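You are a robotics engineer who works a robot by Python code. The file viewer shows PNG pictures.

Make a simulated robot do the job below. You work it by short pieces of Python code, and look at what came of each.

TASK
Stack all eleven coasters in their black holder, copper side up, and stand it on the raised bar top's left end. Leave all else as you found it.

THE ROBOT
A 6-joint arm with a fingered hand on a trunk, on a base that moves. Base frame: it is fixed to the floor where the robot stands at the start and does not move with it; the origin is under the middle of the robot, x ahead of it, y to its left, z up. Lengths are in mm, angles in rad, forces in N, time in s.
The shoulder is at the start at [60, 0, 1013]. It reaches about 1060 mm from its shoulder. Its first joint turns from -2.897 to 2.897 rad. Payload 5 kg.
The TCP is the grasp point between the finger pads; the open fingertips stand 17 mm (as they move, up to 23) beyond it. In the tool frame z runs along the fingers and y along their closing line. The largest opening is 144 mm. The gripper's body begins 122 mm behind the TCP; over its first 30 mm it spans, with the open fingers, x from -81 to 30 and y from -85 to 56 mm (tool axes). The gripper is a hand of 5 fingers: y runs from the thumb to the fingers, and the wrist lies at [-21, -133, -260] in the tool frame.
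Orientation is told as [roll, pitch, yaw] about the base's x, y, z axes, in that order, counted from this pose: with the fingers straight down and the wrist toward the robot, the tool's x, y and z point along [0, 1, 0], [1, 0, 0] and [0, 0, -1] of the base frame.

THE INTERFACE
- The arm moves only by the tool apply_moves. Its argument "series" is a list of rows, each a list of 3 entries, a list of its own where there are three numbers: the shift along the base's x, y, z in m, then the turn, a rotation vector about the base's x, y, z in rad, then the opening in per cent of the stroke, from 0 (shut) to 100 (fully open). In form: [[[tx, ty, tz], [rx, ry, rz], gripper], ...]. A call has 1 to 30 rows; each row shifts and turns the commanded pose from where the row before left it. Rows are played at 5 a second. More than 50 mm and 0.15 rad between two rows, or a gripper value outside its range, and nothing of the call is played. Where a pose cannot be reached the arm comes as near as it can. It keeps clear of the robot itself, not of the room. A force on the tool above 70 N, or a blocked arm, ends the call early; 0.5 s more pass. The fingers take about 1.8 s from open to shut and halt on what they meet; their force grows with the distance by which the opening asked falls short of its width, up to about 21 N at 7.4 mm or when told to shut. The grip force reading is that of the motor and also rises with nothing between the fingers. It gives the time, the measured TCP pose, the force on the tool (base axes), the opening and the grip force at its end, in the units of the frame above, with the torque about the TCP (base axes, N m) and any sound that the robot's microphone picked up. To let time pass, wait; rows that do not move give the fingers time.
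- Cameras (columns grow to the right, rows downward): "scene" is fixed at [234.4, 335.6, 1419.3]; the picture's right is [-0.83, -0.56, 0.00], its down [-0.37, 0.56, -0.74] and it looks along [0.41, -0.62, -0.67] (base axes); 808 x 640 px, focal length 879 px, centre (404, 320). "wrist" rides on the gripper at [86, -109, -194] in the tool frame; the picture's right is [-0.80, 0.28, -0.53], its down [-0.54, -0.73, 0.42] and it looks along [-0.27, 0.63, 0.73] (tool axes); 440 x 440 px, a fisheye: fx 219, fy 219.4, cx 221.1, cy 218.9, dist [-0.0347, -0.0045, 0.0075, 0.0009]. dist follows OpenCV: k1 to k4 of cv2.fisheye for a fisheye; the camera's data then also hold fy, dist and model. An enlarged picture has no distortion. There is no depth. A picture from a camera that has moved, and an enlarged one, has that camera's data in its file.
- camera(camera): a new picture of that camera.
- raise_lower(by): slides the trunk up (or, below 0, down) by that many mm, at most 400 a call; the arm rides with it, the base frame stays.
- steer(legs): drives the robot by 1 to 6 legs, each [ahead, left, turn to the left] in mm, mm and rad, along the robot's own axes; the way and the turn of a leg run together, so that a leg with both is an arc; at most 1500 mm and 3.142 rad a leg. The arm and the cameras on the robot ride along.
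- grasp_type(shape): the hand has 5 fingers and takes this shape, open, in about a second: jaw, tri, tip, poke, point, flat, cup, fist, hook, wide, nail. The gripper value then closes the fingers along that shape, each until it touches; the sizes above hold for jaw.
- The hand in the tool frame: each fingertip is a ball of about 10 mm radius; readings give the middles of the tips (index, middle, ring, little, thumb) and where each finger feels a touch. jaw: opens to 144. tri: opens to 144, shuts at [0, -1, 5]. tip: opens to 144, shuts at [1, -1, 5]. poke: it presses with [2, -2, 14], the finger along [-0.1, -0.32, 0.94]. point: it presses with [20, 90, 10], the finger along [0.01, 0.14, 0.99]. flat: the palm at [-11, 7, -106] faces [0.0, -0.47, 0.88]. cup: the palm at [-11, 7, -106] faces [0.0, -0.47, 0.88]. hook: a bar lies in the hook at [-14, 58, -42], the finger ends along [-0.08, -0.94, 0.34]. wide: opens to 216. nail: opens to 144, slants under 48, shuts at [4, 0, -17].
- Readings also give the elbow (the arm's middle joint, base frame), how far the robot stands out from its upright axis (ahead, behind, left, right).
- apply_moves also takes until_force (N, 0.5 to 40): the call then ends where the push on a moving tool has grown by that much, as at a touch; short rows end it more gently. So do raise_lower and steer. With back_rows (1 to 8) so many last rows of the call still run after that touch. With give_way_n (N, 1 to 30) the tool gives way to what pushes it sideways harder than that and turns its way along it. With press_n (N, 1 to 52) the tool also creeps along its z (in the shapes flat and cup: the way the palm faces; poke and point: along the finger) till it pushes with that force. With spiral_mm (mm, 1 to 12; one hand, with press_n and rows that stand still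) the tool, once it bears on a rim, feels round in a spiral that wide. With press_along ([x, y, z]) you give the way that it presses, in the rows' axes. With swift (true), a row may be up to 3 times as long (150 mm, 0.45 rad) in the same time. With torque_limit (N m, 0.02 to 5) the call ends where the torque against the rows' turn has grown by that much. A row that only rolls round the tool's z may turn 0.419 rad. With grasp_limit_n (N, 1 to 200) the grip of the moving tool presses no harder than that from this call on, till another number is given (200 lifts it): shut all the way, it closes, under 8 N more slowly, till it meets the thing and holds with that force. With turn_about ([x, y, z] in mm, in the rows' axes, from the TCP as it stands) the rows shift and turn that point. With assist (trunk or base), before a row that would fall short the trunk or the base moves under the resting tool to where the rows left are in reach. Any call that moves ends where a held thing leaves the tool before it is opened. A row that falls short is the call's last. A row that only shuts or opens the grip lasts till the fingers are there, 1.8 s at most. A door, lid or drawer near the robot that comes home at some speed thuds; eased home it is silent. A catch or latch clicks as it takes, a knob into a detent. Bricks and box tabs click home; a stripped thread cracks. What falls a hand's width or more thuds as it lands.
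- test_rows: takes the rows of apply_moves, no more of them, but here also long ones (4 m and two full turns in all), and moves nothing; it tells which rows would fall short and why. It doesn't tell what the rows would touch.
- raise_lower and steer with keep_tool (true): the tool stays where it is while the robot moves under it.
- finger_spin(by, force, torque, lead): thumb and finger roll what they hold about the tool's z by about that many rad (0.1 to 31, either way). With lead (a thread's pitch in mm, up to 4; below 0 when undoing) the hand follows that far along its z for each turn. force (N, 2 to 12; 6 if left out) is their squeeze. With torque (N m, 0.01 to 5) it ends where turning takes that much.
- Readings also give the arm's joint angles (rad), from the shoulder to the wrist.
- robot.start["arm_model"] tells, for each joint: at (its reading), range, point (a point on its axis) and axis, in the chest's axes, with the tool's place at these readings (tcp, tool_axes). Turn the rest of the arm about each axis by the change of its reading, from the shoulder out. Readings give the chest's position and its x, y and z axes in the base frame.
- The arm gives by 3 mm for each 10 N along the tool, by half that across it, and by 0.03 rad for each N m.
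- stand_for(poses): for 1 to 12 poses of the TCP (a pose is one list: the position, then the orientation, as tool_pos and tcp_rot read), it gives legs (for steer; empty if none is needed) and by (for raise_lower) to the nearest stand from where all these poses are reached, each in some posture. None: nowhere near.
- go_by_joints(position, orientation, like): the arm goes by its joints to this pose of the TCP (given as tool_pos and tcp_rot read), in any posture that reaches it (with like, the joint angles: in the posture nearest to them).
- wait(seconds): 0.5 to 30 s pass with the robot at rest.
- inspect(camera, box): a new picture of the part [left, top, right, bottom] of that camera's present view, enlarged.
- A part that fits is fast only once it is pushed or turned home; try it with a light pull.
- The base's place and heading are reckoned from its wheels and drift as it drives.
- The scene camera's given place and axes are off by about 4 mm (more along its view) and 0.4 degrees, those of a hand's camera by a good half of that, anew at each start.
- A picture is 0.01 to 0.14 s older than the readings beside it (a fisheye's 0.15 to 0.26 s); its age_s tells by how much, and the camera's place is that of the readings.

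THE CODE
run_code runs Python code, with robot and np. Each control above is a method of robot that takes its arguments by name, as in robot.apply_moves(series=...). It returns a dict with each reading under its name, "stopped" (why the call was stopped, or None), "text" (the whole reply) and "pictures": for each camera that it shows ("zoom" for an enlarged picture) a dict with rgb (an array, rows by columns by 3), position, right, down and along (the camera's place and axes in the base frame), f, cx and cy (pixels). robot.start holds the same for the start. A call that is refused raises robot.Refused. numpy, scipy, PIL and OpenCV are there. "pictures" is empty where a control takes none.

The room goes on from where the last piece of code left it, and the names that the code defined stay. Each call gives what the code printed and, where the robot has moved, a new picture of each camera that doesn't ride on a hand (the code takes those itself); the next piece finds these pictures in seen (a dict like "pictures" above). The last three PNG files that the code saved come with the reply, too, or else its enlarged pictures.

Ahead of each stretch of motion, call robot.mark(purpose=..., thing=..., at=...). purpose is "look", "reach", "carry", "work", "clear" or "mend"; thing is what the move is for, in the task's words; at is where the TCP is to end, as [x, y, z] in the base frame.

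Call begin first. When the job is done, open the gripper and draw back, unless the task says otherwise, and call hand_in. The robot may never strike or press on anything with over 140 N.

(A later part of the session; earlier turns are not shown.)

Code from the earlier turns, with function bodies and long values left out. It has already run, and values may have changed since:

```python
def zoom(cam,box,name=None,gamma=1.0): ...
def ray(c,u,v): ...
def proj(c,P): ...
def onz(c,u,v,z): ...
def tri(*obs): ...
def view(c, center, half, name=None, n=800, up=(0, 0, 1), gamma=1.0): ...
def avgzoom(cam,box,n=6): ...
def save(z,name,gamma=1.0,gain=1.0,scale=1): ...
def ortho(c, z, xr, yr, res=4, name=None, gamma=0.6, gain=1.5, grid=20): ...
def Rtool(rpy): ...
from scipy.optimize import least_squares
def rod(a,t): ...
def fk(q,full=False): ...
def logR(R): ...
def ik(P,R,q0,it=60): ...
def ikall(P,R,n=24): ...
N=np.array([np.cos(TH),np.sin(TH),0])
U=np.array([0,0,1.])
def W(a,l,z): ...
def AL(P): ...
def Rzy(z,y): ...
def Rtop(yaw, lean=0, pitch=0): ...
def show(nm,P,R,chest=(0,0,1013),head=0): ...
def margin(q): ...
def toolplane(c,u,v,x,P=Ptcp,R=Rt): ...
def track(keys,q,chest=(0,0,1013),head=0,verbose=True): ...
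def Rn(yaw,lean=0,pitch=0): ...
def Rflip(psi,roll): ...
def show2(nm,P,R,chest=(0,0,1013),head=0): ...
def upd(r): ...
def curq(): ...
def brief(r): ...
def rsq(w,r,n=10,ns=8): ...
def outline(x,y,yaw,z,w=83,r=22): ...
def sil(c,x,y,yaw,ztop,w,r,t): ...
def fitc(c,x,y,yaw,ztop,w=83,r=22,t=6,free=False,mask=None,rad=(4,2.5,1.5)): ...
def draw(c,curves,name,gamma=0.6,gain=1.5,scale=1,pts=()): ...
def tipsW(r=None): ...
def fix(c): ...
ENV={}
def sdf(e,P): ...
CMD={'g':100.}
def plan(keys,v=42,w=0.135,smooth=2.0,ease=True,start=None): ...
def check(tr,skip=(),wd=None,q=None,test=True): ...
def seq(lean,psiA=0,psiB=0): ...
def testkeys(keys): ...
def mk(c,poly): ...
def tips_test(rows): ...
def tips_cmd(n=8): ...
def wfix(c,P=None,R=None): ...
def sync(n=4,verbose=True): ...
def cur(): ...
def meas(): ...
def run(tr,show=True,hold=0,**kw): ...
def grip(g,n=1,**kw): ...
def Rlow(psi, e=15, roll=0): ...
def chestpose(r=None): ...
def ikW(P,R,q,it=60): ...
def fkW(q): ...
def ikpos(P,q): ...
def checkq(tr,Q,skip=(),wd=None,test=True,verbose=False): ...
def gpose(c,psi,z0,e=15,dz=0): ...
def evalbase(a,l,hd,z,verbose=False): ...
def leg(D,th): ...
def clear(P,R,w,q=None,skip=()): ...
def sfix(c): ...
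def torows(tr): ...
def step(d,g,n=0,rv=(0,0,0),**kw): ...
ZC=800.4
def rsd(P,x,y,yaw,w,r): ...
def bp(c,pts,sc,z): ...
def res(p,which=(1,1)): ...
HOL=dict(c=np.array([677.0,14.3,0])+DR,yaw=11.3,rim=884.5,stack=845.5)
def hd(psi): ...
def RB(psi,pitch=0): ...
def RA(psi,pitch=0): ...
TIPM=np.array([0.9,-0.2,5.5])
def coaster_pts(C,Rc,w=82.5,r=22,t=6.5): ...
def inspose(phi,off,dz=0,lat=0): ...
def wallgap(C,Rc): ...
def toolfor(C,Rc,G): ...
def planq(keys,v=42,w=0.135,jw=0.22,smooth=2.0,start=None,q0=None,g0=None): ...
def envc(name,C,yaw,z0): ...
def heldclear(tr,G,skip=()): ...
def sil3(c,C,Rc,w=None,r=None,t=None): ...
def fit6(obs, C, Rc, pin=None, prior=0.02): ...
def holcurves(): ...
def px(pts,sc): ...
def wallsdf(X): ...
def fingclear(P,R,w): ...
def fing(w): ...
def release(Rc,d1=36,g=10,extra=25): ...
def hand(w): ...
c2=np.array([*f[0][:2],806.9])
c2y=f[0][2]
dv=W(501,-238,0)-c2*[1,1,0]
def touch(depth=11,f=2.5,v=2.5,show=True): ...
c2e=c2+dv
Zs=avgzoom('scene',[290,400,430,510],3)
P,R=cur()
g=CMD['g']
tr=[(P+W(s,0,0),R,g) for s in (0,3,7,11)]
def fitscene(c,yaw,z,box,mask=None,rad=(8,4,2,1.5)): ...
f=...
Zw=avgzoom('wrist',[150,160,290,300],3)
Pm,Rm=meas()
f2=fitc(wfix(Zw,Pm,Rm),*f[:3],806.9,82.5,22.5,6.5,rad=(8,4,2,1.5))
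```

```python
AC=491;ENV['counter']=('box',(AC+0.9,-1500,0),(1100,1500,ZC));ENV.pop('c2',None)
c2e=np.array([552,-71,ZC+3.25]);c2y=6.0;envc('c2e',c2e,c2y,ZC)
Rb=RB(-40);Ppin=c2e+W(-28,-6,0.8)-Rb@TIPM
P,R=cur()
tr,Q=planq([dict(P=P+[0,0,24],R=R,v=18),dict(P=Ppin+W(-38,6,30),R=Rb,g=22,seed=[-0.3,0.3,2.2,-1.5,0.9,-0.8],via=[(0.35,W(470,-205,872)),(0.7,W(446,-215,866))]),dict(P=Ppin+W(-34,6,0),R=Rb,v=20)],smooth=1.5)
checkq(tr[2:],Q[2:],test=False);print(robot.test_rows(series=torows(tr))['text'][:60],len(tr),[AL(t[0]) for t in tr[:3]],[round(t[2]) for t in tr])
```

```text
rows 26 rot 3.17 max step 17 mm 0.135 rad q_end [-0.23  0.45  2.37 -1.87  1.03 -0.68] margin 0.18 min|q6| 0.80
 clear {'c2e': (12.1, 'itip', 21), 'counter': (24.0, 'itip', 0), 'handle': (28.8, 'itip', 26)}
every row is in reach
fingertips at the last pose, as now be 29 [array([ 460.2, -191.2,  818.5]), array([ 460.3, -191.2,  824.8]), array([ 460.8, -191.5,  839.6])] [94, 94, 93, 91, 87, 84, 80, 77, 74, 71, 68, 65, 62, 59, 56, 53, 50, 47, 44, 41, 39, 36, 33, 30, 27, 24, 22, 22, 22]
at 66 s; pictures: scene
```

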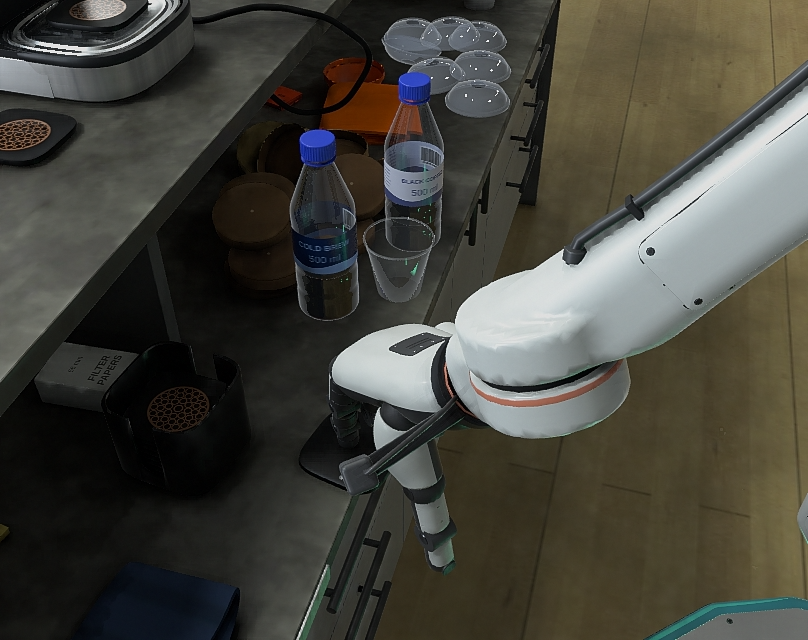

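```python
tr=[(a,b,float(np.clip(94-8*(i-2),22,94))) for i,(a,b,c) in enumerate(tr)]
robot.mark(purpose='reach',thing='overhanging black-side-up coaster',at=Ppin.round().tolist())
r=run(tr,hold=2);sync(2)
f=fitscene(c2e,c2y,806.9,[280,385,460,527],rad=(6,3,1.5))
Zw=avgzoom('wrist',[120,170,290,340],3);T=CMD['P']+CMD['tips']@CMD['R'].T
draw(wfix(Zw),[sil(wfix(Zw),*f[:3],806.9,82,22,6.5)[0],np.array([W(491,l,ZC) for l in range(-320,-100,4)])],'z2.png',0.55,1.6,2,[(T[0],9.5),(T[4],11)])
```

```text
stopped None
  clock 72.2
  tool_pos [488.7, -86.4, 804.0]
  tcp_rot [-2.716, 1.57, 0.031]
  contact_force [1.0, -0.4, -0.4]
  ft_torque [0.02, 0.01, 0.02]
  width 28.9
  finger_force 0.1
  fingertips [[0.1, 24.5, 5.6], [-12.2, -4.9, -66.9], [-34.8, -9.9, -78.8], [-50.3, -12.1, -88.6], [0.0, -27.5, 5.3]]
  joint angles [-0.236, 0.445, 0.0, 2.377, -1.864, 1.028, -0.677]
  chest position [-10.4, -282.5, 1013.9]
  mean force [0.23, 0.19, -0.12]
  joints allow a turn about the tool's z of [0.524, -1.92]
  AL [ 440.9 -227.8  804. ]
  meas-cmd [ 0.6  0.1 -0.2] [ 0.    -0.001  0.002]
sync: cmd [487.7 -86.5 804.4] was off by [-0.4 -0.   0.1] reading [488.7, -86.4, 804.0] tips [[0.3, 24.9, 5.9], [-0.0, -27.1, 5.2]]
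(array([551.31 , -69.652,   6.37 ,  81.5  ,  22.   ]), 0.2943358315661394, 70) [ 505.7 -230.4    0. ]
at 72 s; pictures: scene, z1.png, z2.png
```

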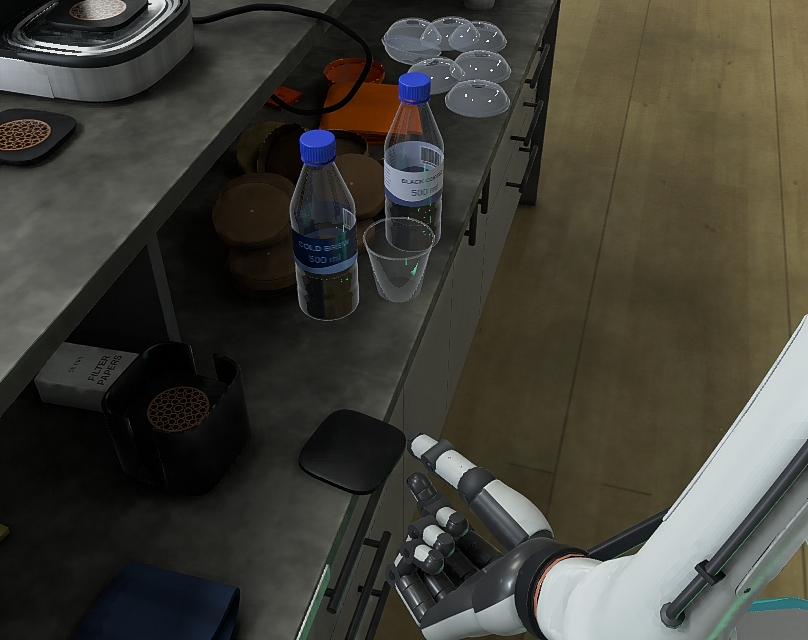

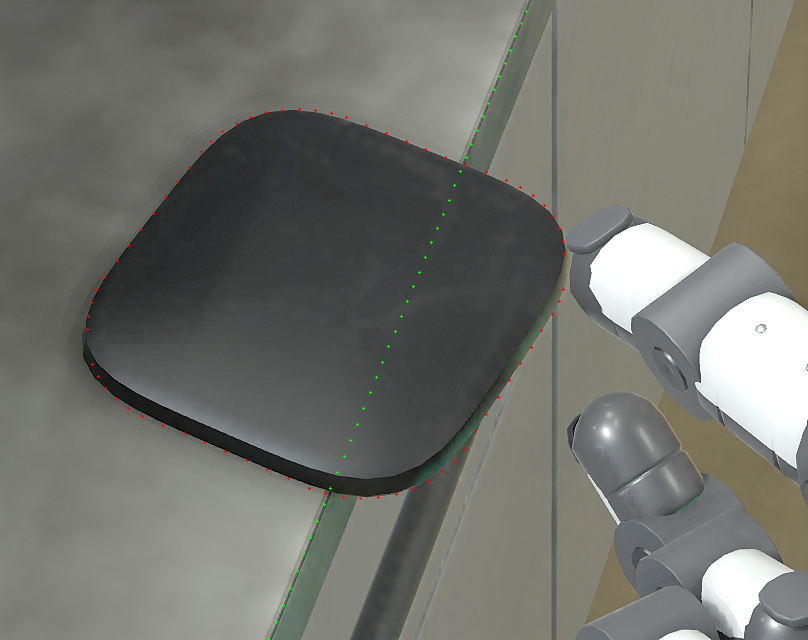

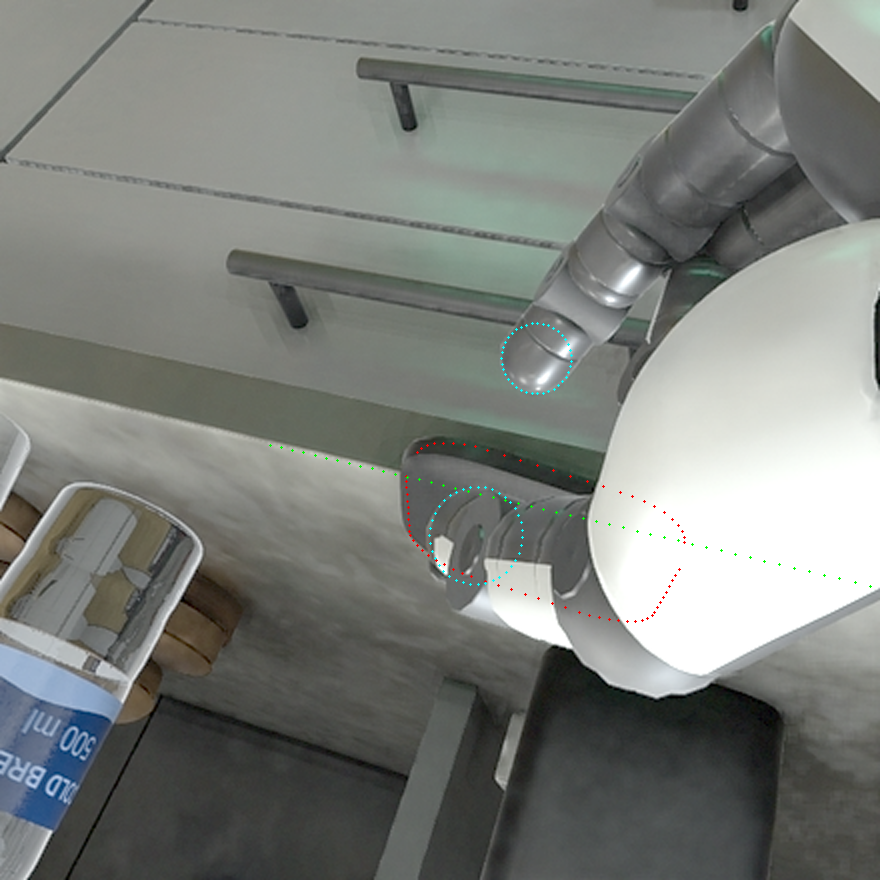

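```python
c2e=np.array([551.8,-70.5,ZC+3.25]);c2y=6.3;Ppin=W(478.2,-238,ZC+4.05)-Rb@TIPM
tr=plan([(Ppin,Rb,22,14)],smooth=1.5)
r=run(tr,show=False);print(r['contact_force'],r['stopped'],r.get('touch'))
r=step([0,0,0],0,2,grasp_limit_n=14);print(r['width'],r['finger_force'],r.get('touch'),r['contact_force'])
ENV.pop('c2e',None)
u=hd(c2y-17.3);v=np.cross(U,u);P,R=cur();G=(R.T@(c2e-P),R.T@np.stack([u,-v,-U],1));print(G[1].T@(TIPM-G[0]))
for phi in (42,45,48,51):
    C,Rc=inspose(phi,8.5);Pi,Ri=toolfor(C,Rc,G);print(phi,round(wallgap(C,Rc),1),fingclear(Pi,Ri,4),fingclear(Pi,Ri,14),clear(Pi,Ri,4)['bar'])
Pi2,Ri2=toolfor(*inspose(46,22,45),G)
cp,cR=chestpose();print([q.round(2) for q in ikall(cR.T@(Pi2-cp),cR.T@Ri2)])
tr,Q=planq([dict(P=P+W(0,0,10),R=R,v=7),dict(P=P+W(8,0,45),R=R,v=20),dict(P=Pi2,R=Ri2,seed=[0.3,0.2,2.3,0,-1,0],via=[(0.3,W(505,-225,915)),(0.65,W(552,-205,972))])],smooth=1.5)
checkq(tr,Q,wd=5);heldclear(tr,G);print(Q[::3].round(2))
```

```text
[0.0, 0.8, 0.2] None None
1.5 14.0 [[1.8, 2.5, 5.5], None, None, None, [-0.4, -2.7, 4.7]] [-0.2, -0.6, 0.2]
[-25.905  11.757  -0.8  ]
42 2.8 [0.2, 31.2] [-2.7, 33.6] (38.1, 'mPIP')
45 2.7 [4.5, 32.6] [1.8, 34.9] (32.3, 'mPIP')
48 2.5 [8.9, 33.8] [6.0, 36.2] (26.8, 'mPIP')
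51 2.3 [13.3, 35.1] [10.4, 37.3] (21.8, 'mPIP')
[array([ 0.51,  0.32,  2.24, -0.22, -1.14,  0.95]), array([ 0.51,  0.32,  2.24,  2.31,  1.14, -2.81])]
rows 28 rot 3.13 max step 18 mm 0.135 rad q_end [ 0.51  0.32  2.24 -0.22 -1.14  0.95] margin 0.25 min|q6| 0.02
 clear {'counter': (2.5, 'itip', 2), 'handle': (11.7, 'rPIP', 0), 'bar': (27.4, 'iDIP', 28)}
 test: every row is in reach
 held {'counter': (0.0, 0), 'holder': (13.2, 28)}
[[-0.17  0.49  2.3  -1.88  1.   -0.72]
 [-0.16  0.42  2.3  -1.83  0.99 -0.81]
 [-0.11  0.25  2.3  -1.67  0.84 -0.74]
 [-0.02  0.11  2.3  -1.51  0.61 -0.55]
 [ 0.09 -0.    2.3  -1.33  0.37 -0.34]
 [ 0.21 -0.08  2.31 -1.14  0.11 -0.12]
 [ 0.32 -0.11  2.31 -0.94 -0.16  0.11]
 [ 0.42 -0.05  2.32 -0.73 -0.44  0.36]
 [ 0.49  0.08  2.31 -0.5  -0.76  0.62]
 [ 0.51  0.29  2.25 -0.25 -1.09  0.91]]
at 75 s; pictures: scene
```

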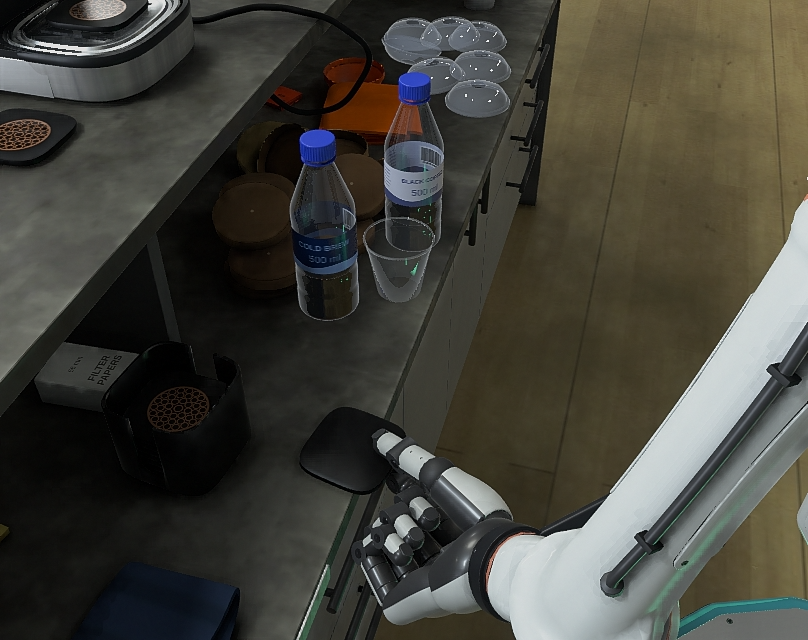

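```python
sync(2)
Zs=avgzoom('scene',[280,385,460,527],2)
draw(sfix(Zs),[coaster_pts(P+R@G[0],R@G[1])],'z1.png',0.6,1.6,1)
Zw=avgzoom('wrist',[160,200,280,320],2)
draw(wfix(Zw),[coaster_pts(P+R@G[0],R@G[1])],'z2.png',0.55,1.6,2)
```

```text
sync: cmd [522.8 -82.1 804.4] was off by [ 0.1 -0.   0.1] reading [521.7, -82.4, 806.1] tips [[1.8, 9.9, 5.9], [-0.2, -12.1, 4.0]]
at 75 s; pictures: scene, z1.png, z2.png
```

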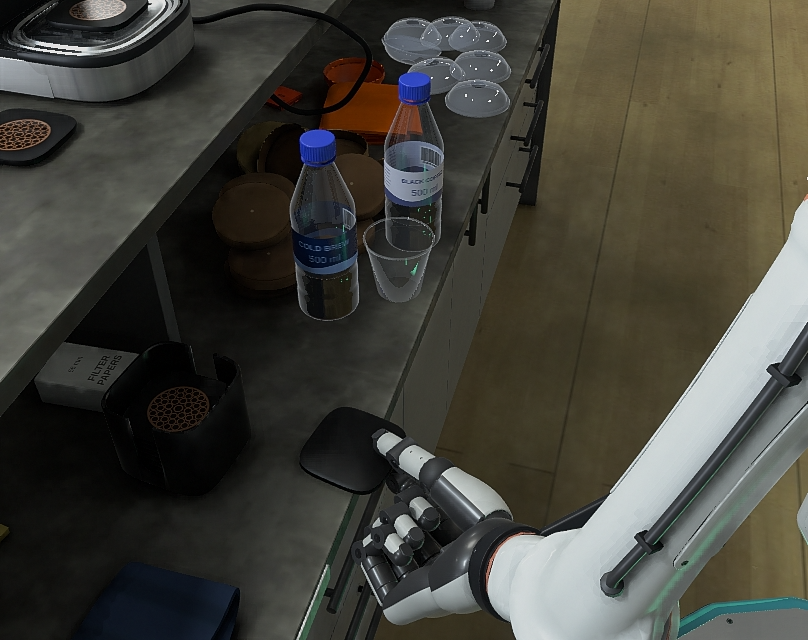

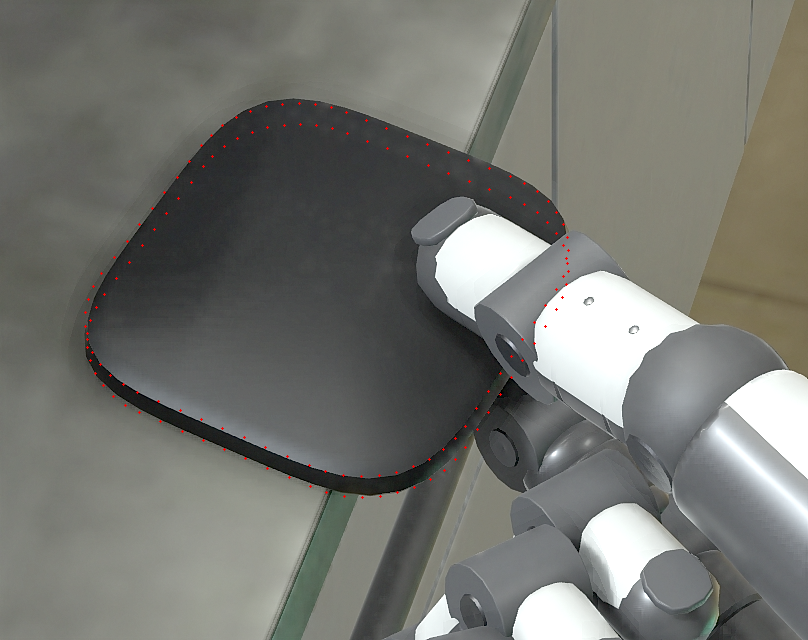

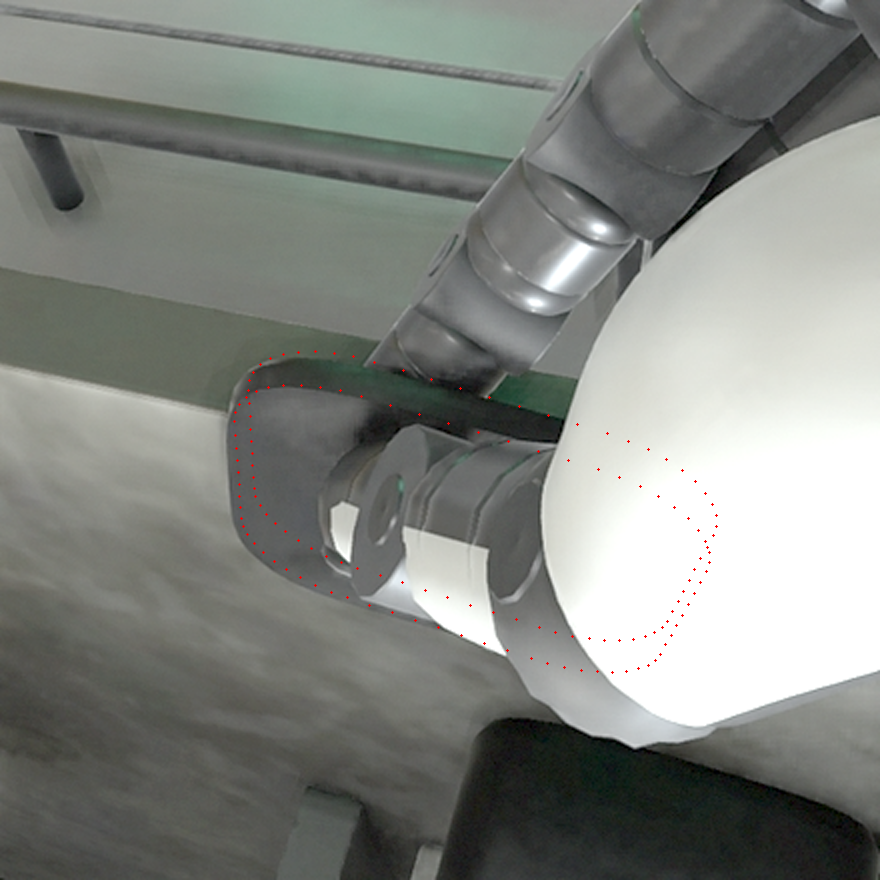

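```python
robot.mark(purpose='carry',thing='second coaster, turned copper side up, into the holder',at=toolfor(*inspose(46,8.5),G)[0].round().tolist())
r=run(tr,hold=2)
def look(G,sbox=(70,270,310,460),wbox=(130,180,290,340)):
    P,R=cur()
    Zs=sfix(avgzoom('scene',list(sbox),4));Zw=wfix(avgzoom('wrist',list(wbox),4))
    cv=[coaster_pts(P+R@G[0],R@G[1])]+holcurves()
    draw(Zs,cv,'z1.png',0.5,2.6,1.3);draw(Zw,cv,'z2.png',0.5,2.6,2.3)
    return Zs,Zw
Zs,Zw=look(G)
```

```text
stopped None
  clock 81.6
  tool_pos [651.9, 13.0, 951.7]
  tcp_rot [0.51, -0.768, 0.192]
  contact_force [0.1, -0.2, 0.5]
  ft_torque [-0.03, 0.02, -0.01]
  width 1.6
  finger_force 13.9
  fingertips [[2.1, 10.5, 5.9], [-12.0, -3.1, -82.6], [-35.7, -5.6, -92.8], [-52.4, -6.8, -100.2], [0.5, -11.9, 3.7]]
  joint angles [0.499, 0.316, 0.0, 2.246, -0.209, -1.133, 0.942]
  chest position [-8.9, -282.1, 1012.6]
  mean force [0.25, -0.13, -0.55]
  touch [[1.9, 4.6, 5.9], None, None, None, [1.5, -3.7, 3.6]]
  joints allow a turn about the tool's z of [1.047, -3.84]
  AL [ 626.3 -181.4  951.7]
  meas-cmd [ 1.2 -0.   0.2] [ 0.003  0.    -0.003]
at 82 s; pictures: scene, z1.png, z2.png
```

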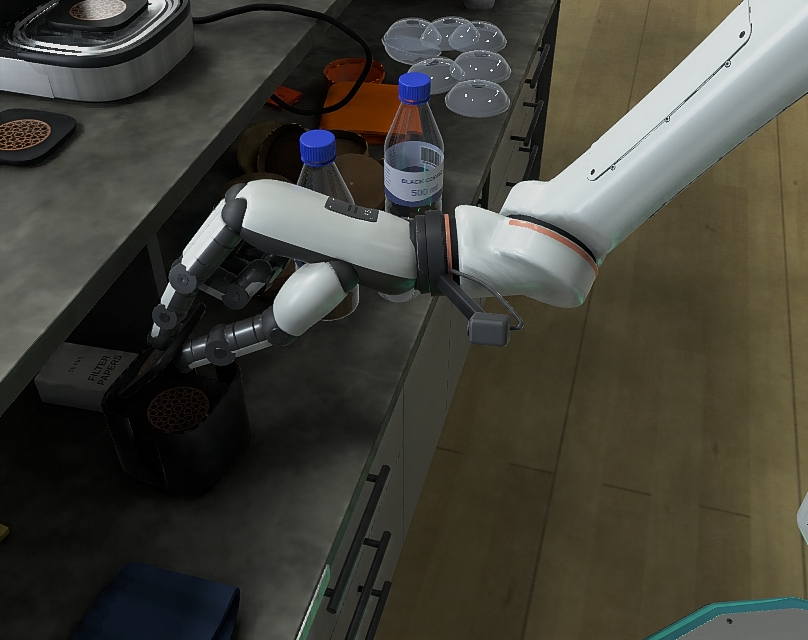

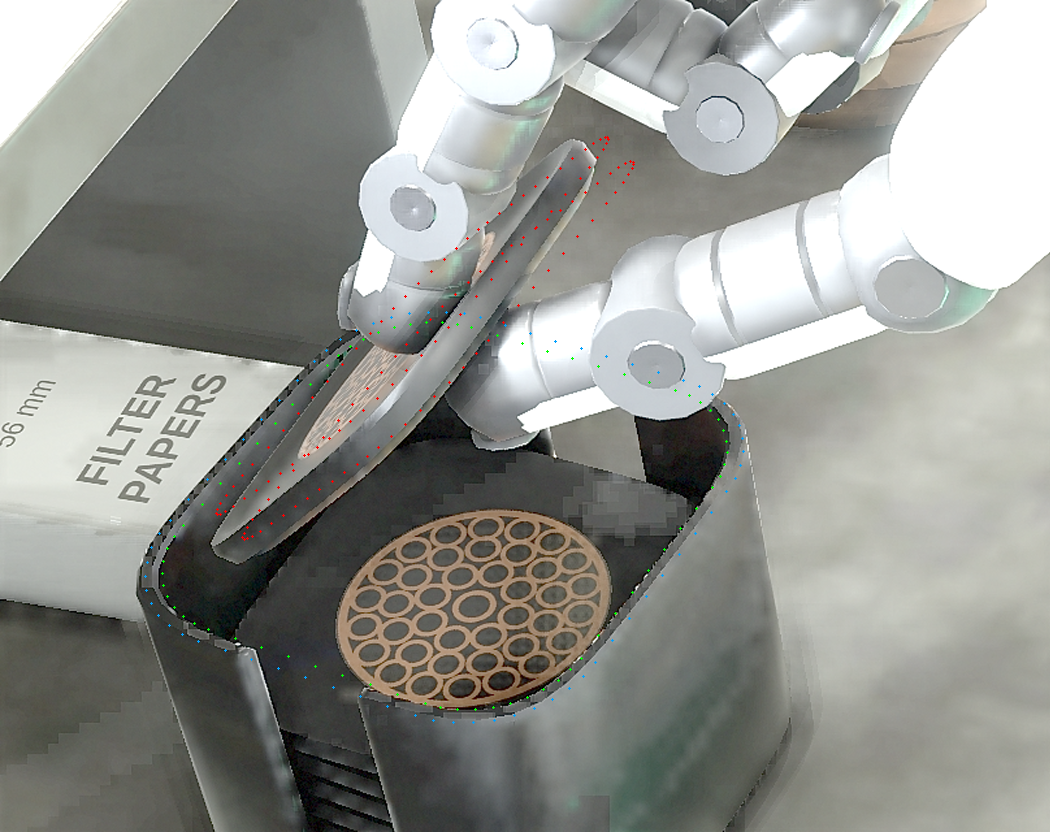

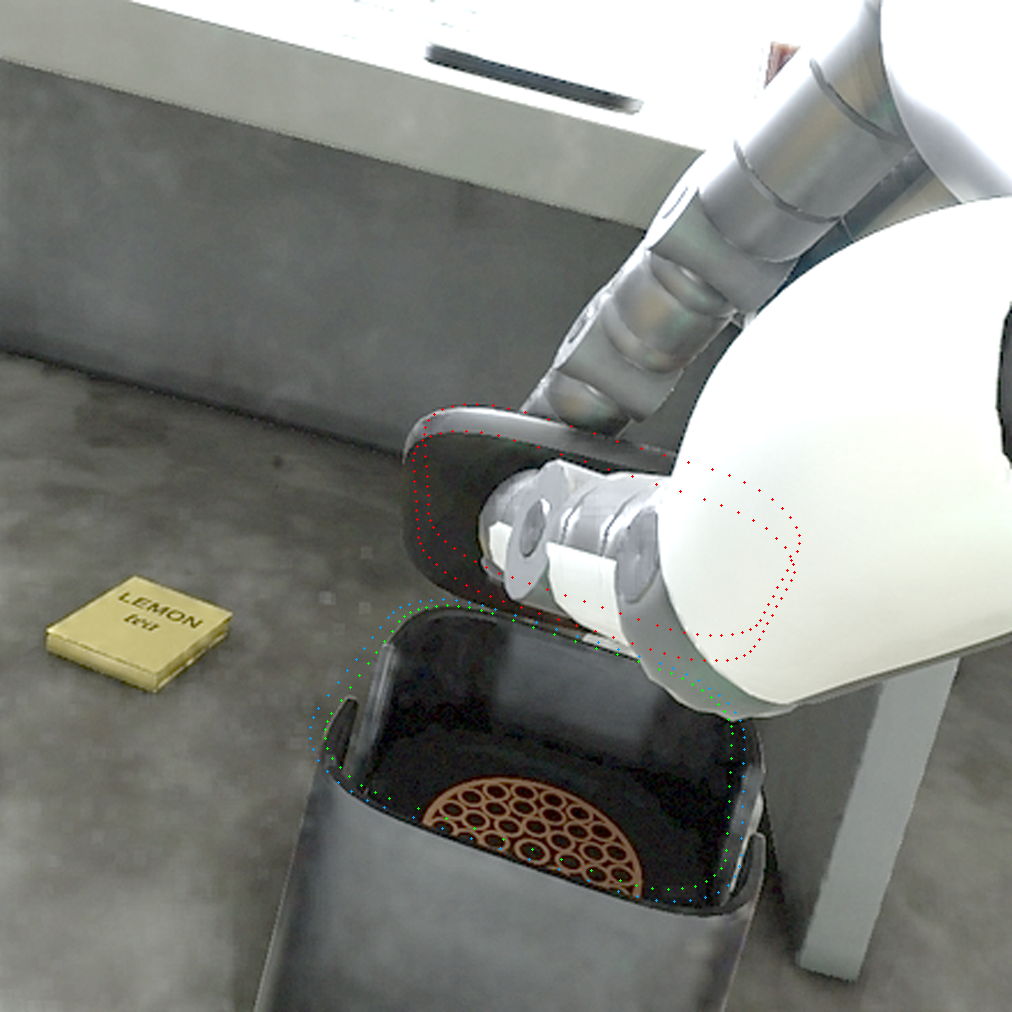

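```python
def rimfit(Zw,wo,wi,sc=2.3):
    def ringd(c,pts,w_,r_):
        O=outline(*HOL['c'][:2],HOL['yaw'],HOL['rim'],w_,r_)[0];q=proj(c,O);a=q;b=np.roll(q,-1,0);uv=px(pts,sc)
        t=np.clip(np.einsum('nij,ij->ni',uv[:,None]-a,b-a)/((b-a)**2).sum(1),0,1);D=uv[:,None]-(a+t[...,None]*(b-a))
        k=np.linalg.norm(D,axis=2).argmin(1);e=(b-a)[k];e/=np.linalg.norm(e,axis=1)[:,None];d=D[np.arange(len(uv)),k]
        return (d[:,0]*e[:,1]-d[:,1]*e[:,0])*np.dot(O.mean(0)-c['position'],c['along'])/c['f']
    def cam(p):
        c=dict(Zw);c['position']=Zw['position']+p;return c
    s=least_squares(lambda p:np.r_[ringd(cam(p),wo,94.3,23.5),ringd(cam(p),wi,88.1,20.4),p*0.08],np.zeros(3),loss='soft_l1',f_scale=0.5)
    print('camera shift',s.x.round(1),'res',np.abs(s.fun).mean().round(2));return cam(s.x),s.x
wo=[(450,606),(520,615),(420,610),(395,635),(762,770),(745,722),(325,760),(335,782),(380,811),(520,861),(660,908),(710,915),(745,903),(763,870),(335,720)]
wi=[(380,803),(520,853),(660,900),(710,906),(740,890),(450,614),(520,624),(620,658)]
Zw_,dcam=rimfit(Zw,wo,wi)
sp=px([(213,548),(222,557),(238,563),(270,547),(340,495),(400,440),(450,385),(540,262),(590,185),(596,158),(578,139),(560,148),(525,187),(345,362),(300,420),(250,485),(222,525)],1.3)
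wp=px([(403,470),(406,440),(425,414),(465,405),(520,413),(600,432),(660,448),(404,520),(410,555),(435,582),(480,603),(540,619),(600,632)],2.3)
P,R=cur();pin=P+dcam+R@np.array([1.5,0.2,4.8])
C3,R3,s=fit6([(Zs,sp),(Zw_,wp)],P+dcam+R@G[0],R@G[1],pin,prior=0.005);print(s.x[:3],np.degrees(s.x[3:]),np.abs(s.fun).mean(),s.fun.round(1))
print('pinch in coaster',R3.T@(pin-C3),'copper',tri((Zs,474/1.3,606/1.3),(Zw_,533/2.3,853/2.3)),HOL)
draw(Zs,[coaster_pts(C3,R3)]+holcurves(),'z1.png',0.5,2.6,1.3,[(P+dcam+R@[0.5,-11.5,3.8],11),(P+dcam+R@[2,10.5,5.9],9.5)])
draw(Zw_,[coaster_pts(C3,R3)]+holcurves(),'z2.png',0.5,2.6,2.3)
```

```text
camera shift [ 2.8  5.  -1.1] res 0.44
[-4.017  0.709  1.683] [-4.157  1.412  0.223] 0.3112533948256358 [ 0.2  0.4 -0.6 -0.2 -0.   0.   0.3  0.3 -0.4  0.4  1.   0.6 -0.9 -0.1
  0.   0.2  0.1 -0.3  0.4  0.4  0.1 -0.3 -0.2 -0.5  0.1 -0.1  0.3  0.2
  0.3 -0.2  1.4 -0.   0.   0. ]
pinch in coaster [-22.948  10.458   1.357] copper (array([679.1,   8.7, 852.8]), [0.2, 0.2]) {'c': array([677.6,   9.9,   0. ]), 'yaw': 11.3, 'rim': 883.5, 'stack': 853.2}
at 82 s; pictures: z1.png, z2.png
```

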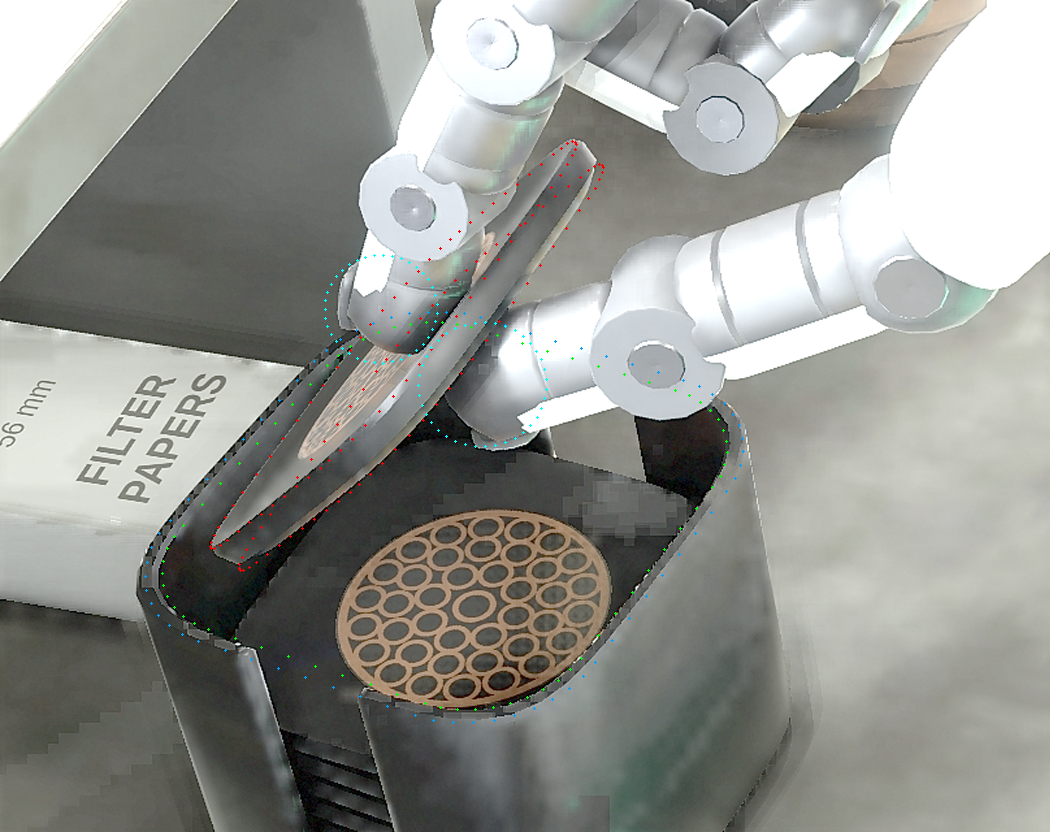

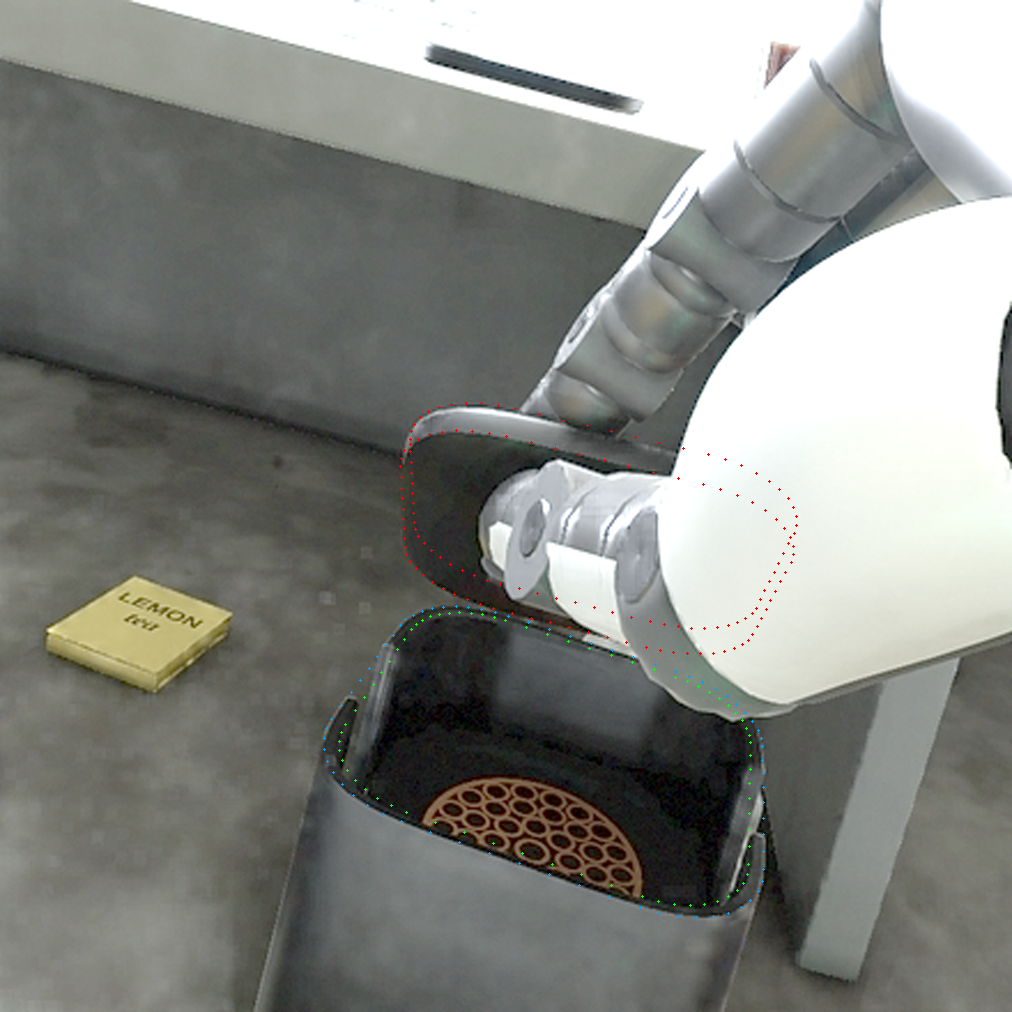

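```python
P,R=cur();pin=P+R@np.array([1.5,0.2,4.8])
C4,R4,s=fit6([(Zs,sp),(Zw,wp)],C3,R3,pin,prior=0.005);print(s.x[:3],np.degrees(s.x[3:]),np.abs(s.fun).mean())
print('pinch in coaster',R4.T@(pin-C4))
Cm=(C3+2*C4)/3;G=(R.T@(Cm-P),R.T@R4)
for phi in (44,47,50):
    C,Rc=inspose(phi,8.5);Pi,Ri=toolfor(C,Rc,G);print(phi,round(wallgap(C,Rc),1),fingclear(Pi,Ri,4),fingclear(Pi,Ri,14),clear(Pi,Ri,4)['bar'])
ks=[dict(zip('PR',toolfor(*inspose(47,18,37),G)),v=12,w=0.06),dict(zip('PR',toolfor(*inspose(47,14,21),G)),v=9)]
tr,Q=planq(ks,smooth=1.5);checkq(tr,Q,wd=5,skip=['holder'])
print([round(float(wallgap(a+b@G[0],b@G[1])),1) for a,b,c in tr])
r=run(tr,hold=3)
Zs,Zw=look(G,wbox=(150,190,310,350))
```

```text
[ 1.284 -1.651 -1.145] [ 0.029 -0.032  3.27 ] 0.409667391399448
pinch in coaster [-27.257   9.687  -0.734]
44 2.8 [1.8, 35.0] [-1.0, 37.5] (39.0, 'mPIP')
47 2.6 [6.1, 36.2] [3.3, 38.7] (33.0, 'mPIP')
50 2.4 [10.5, 37.4] [7.6, 39.8] (27.3, 'mPIP')
rows 5 rot 0.09 max step 8 mm 0.049 rad q_end [ 0.45  0.37  2.26 -0.01 -1.19  0.85] margin 0.30 min|q6| 1.13
 clear {'bar': (27.3, 'iDIP', 1)}
 test: every row is in reach
[99.0, 99.0, 99.0, 99.0, 9.2, 5.2]
  stopped None
  clock 83.7
  tool_pos [660.6, 12.1, 928.6]
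  tcp_rot [0.516, -0.775, 0.096]
  contact_force [0.3, 0.0, -0.3]
  ft_torque [-0.04, 0.02, -0.01]
  width 1.6
  finger_force 14.0
  fingertips [[2.1, 10.5, 5.9], [-12.0, -3.1, -82.6], [-35.7, -5.6, -92.8], [-52.4, -6.8, -100.2], [0.5, -11.9, 3.7]]
  joint angles [0.45, 0.374, 0.0, 2.257, -0.007, -1.183, 0.845]
  chest position [-8.9, -282.0, 1012.6]
  mean force [-0.14, -0.06, -0.21]
  touch [[1.6, 3.4, 6.0], None, None, None, [0.7, -2.8, 5.0]]
  joints allow a turn about the tool's z of [1.92, -3.665]
  AL [ 634.3 -184.9  928.6]
  meas-cmd [1.2 0.1 0.6] [ 0.002  0.002 -0.001]
at 84 s; pictures: scene, z1.png, z2.png
```

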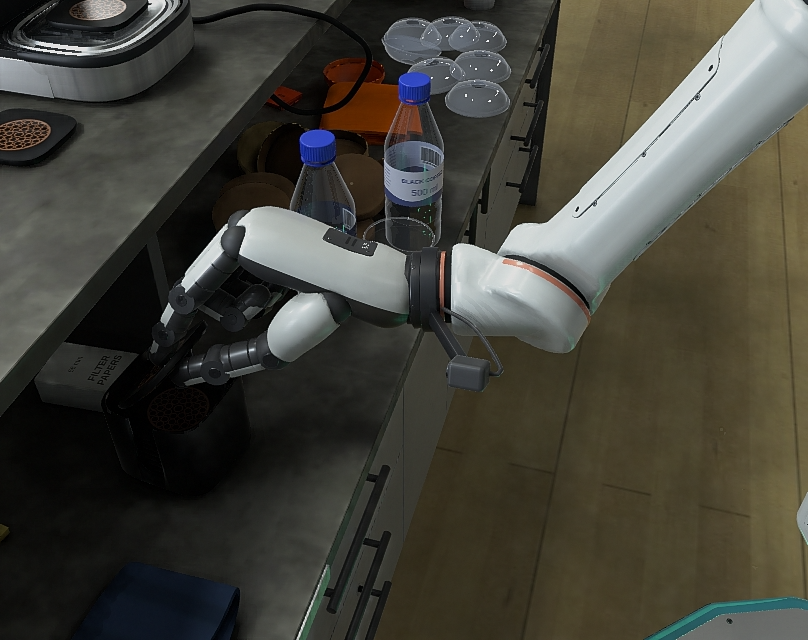

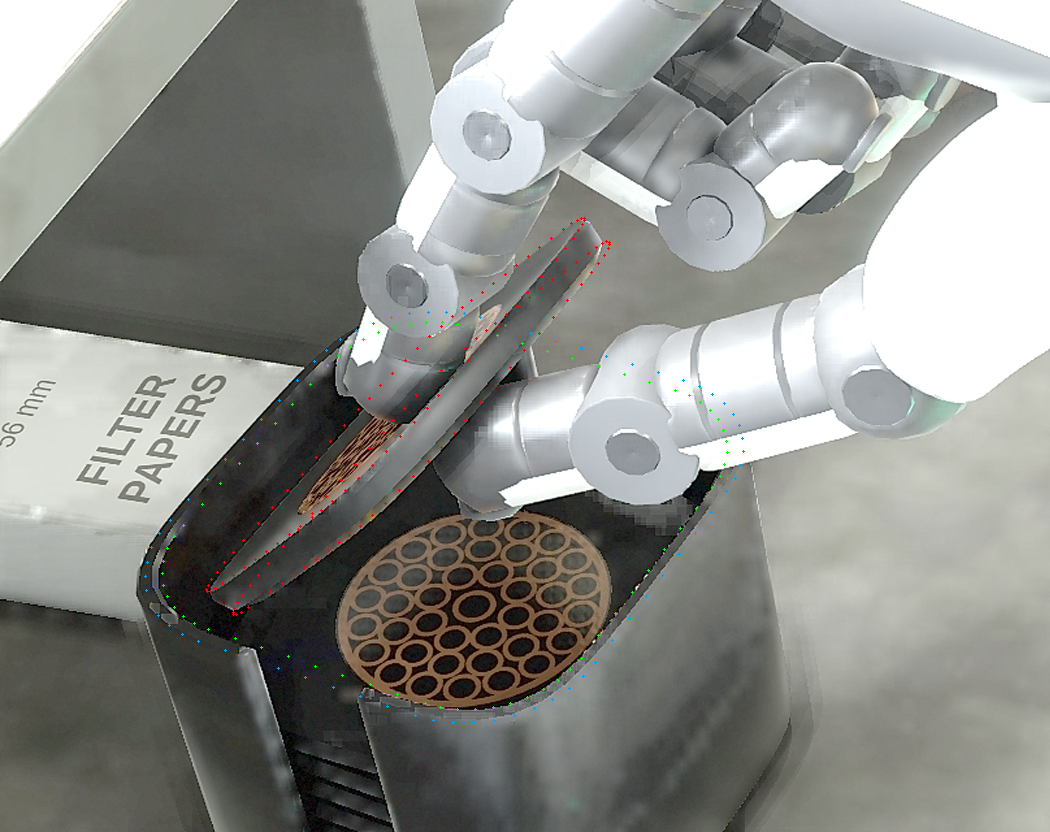

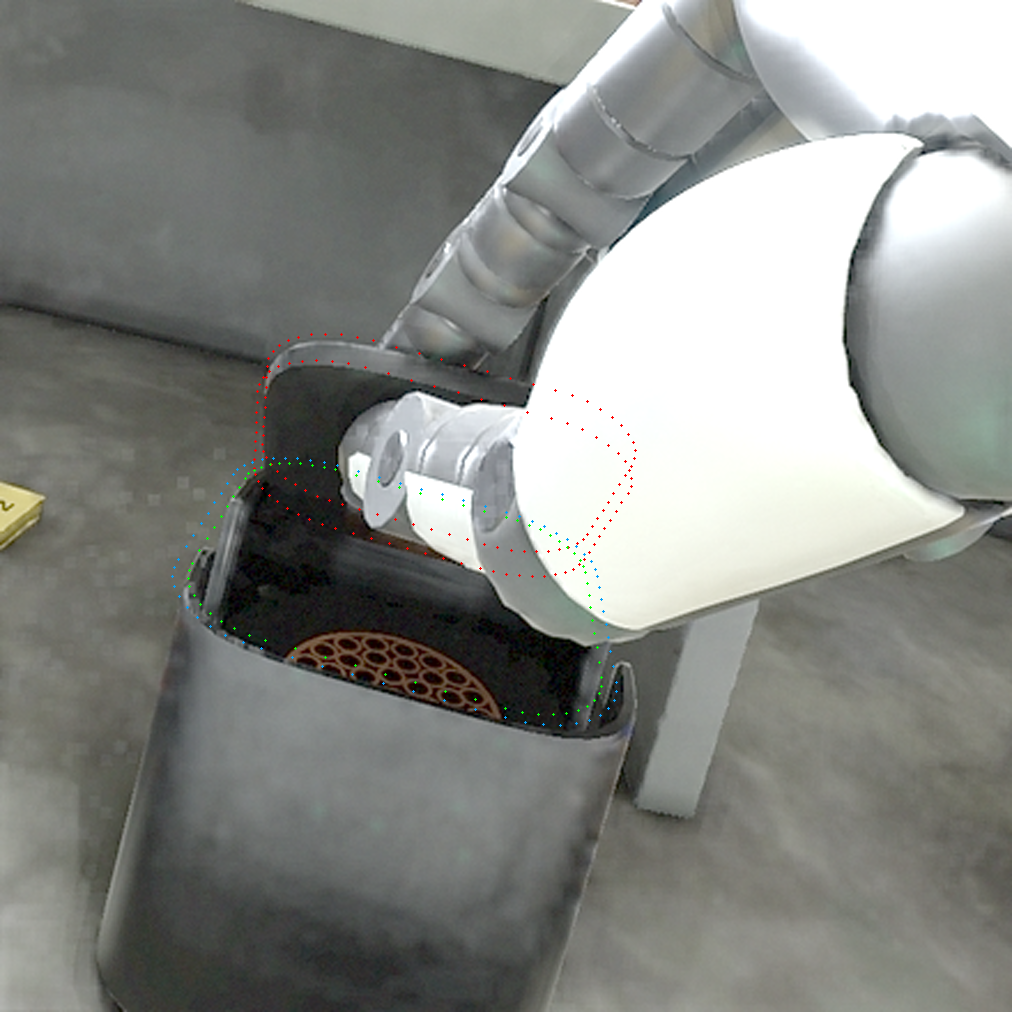

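```python
Cf,Rcf=inspose(46.5,9.5,-1,-1.8)
ks=[dict(zip('PR',toolfor(*inspose(47,12,15,-1.8),G)),v=5),dict(zip('PR',toolfor(Cf,Rcf,G)),v=5)]
tr,Q=planq(ks,smooth=1)
r=run(tr,until_force=2.5,hold=1)
Zs,Zw=look(G,wbox=(150,190,310,350))
```

```text
stopped None
  clock 85.3
  tool_pos [665.3, 11.7, 905.6]
  tcp_rot [0.509, -0.788, 0.1]
  contact_force [-0.2, 0.0, -0.4]
  ft_torque [0.0, -0.01, -0.02]
  width 1.1
  finger_force 14.0
  fingertips [[2.1, 10.5, 5.9], [-12.0, -3.1, -82.6], [-35.7, -5.6, -92.8], [-52.4, -6.8, -100.2], [0.5, -11.9, 3.7]]
  joint angles [0.452, 0.445, 0.0, 2.238, 0.026, -1.257, 0.841]
  chest position [-8.8, -282.0, 1012.6]
  touch [[1.5, 3.6, 6.0], None, None, None, [1.1, -2.9, 4.2]]
  joints allow a turn about the tool's z of [1.92, -3.665]
  AL [ 638.7 -186.7  905.6]
  meas-cmd [1.6 0.7 0.1] [-0.004 -0.003 -0.002]
at 85 s; pictures: scene, z1.png, z2.png
```

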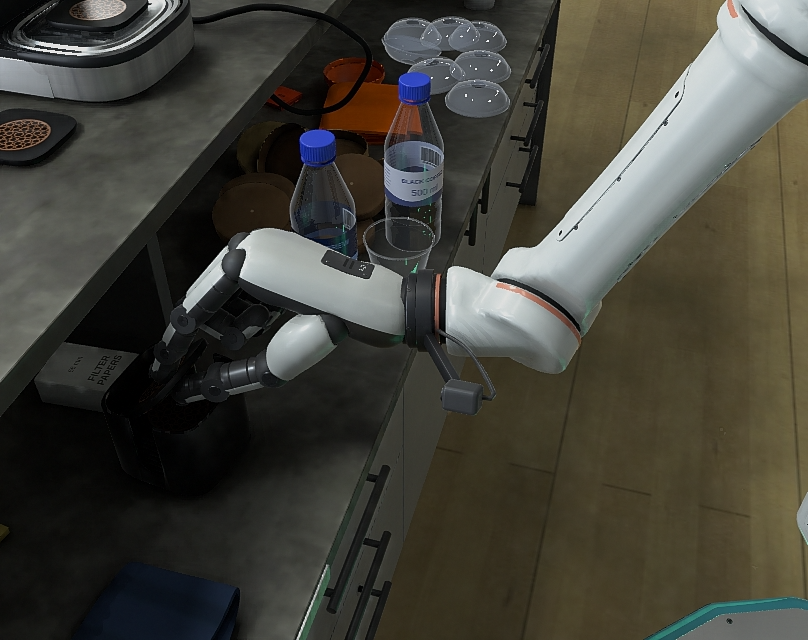

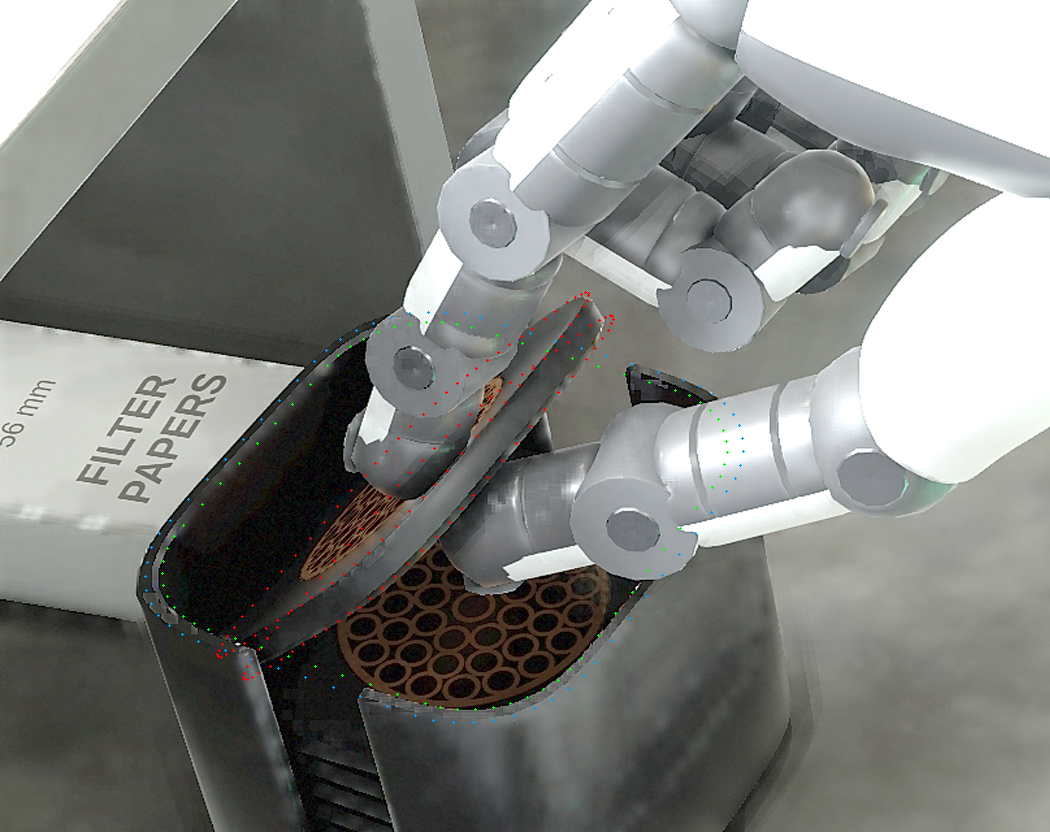

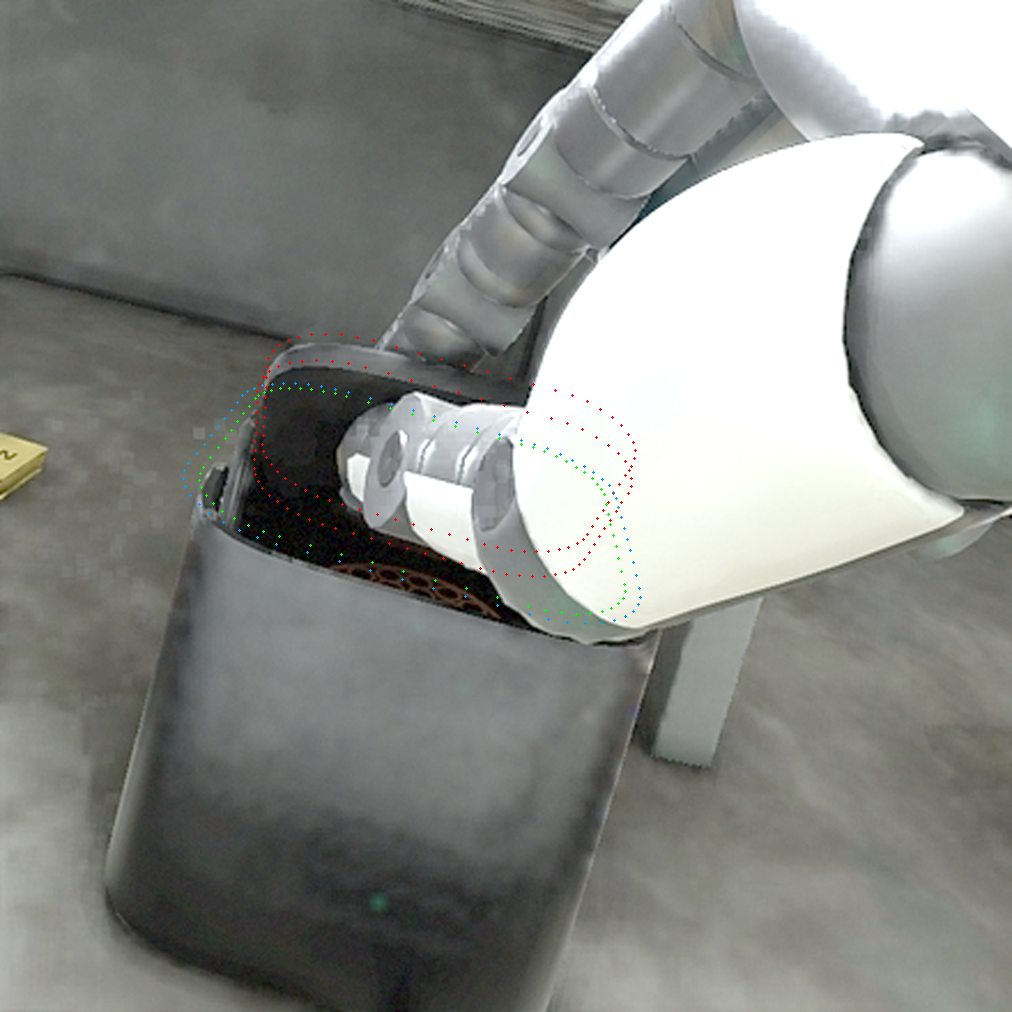

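```python
import inspect as _i
Zs=sfix(avgzoom('scene',[80,325,270,500],3)); save(Zs,'z1.png',0.6,1.5)
```

```text
at 85 s; pictures: z1.png
```

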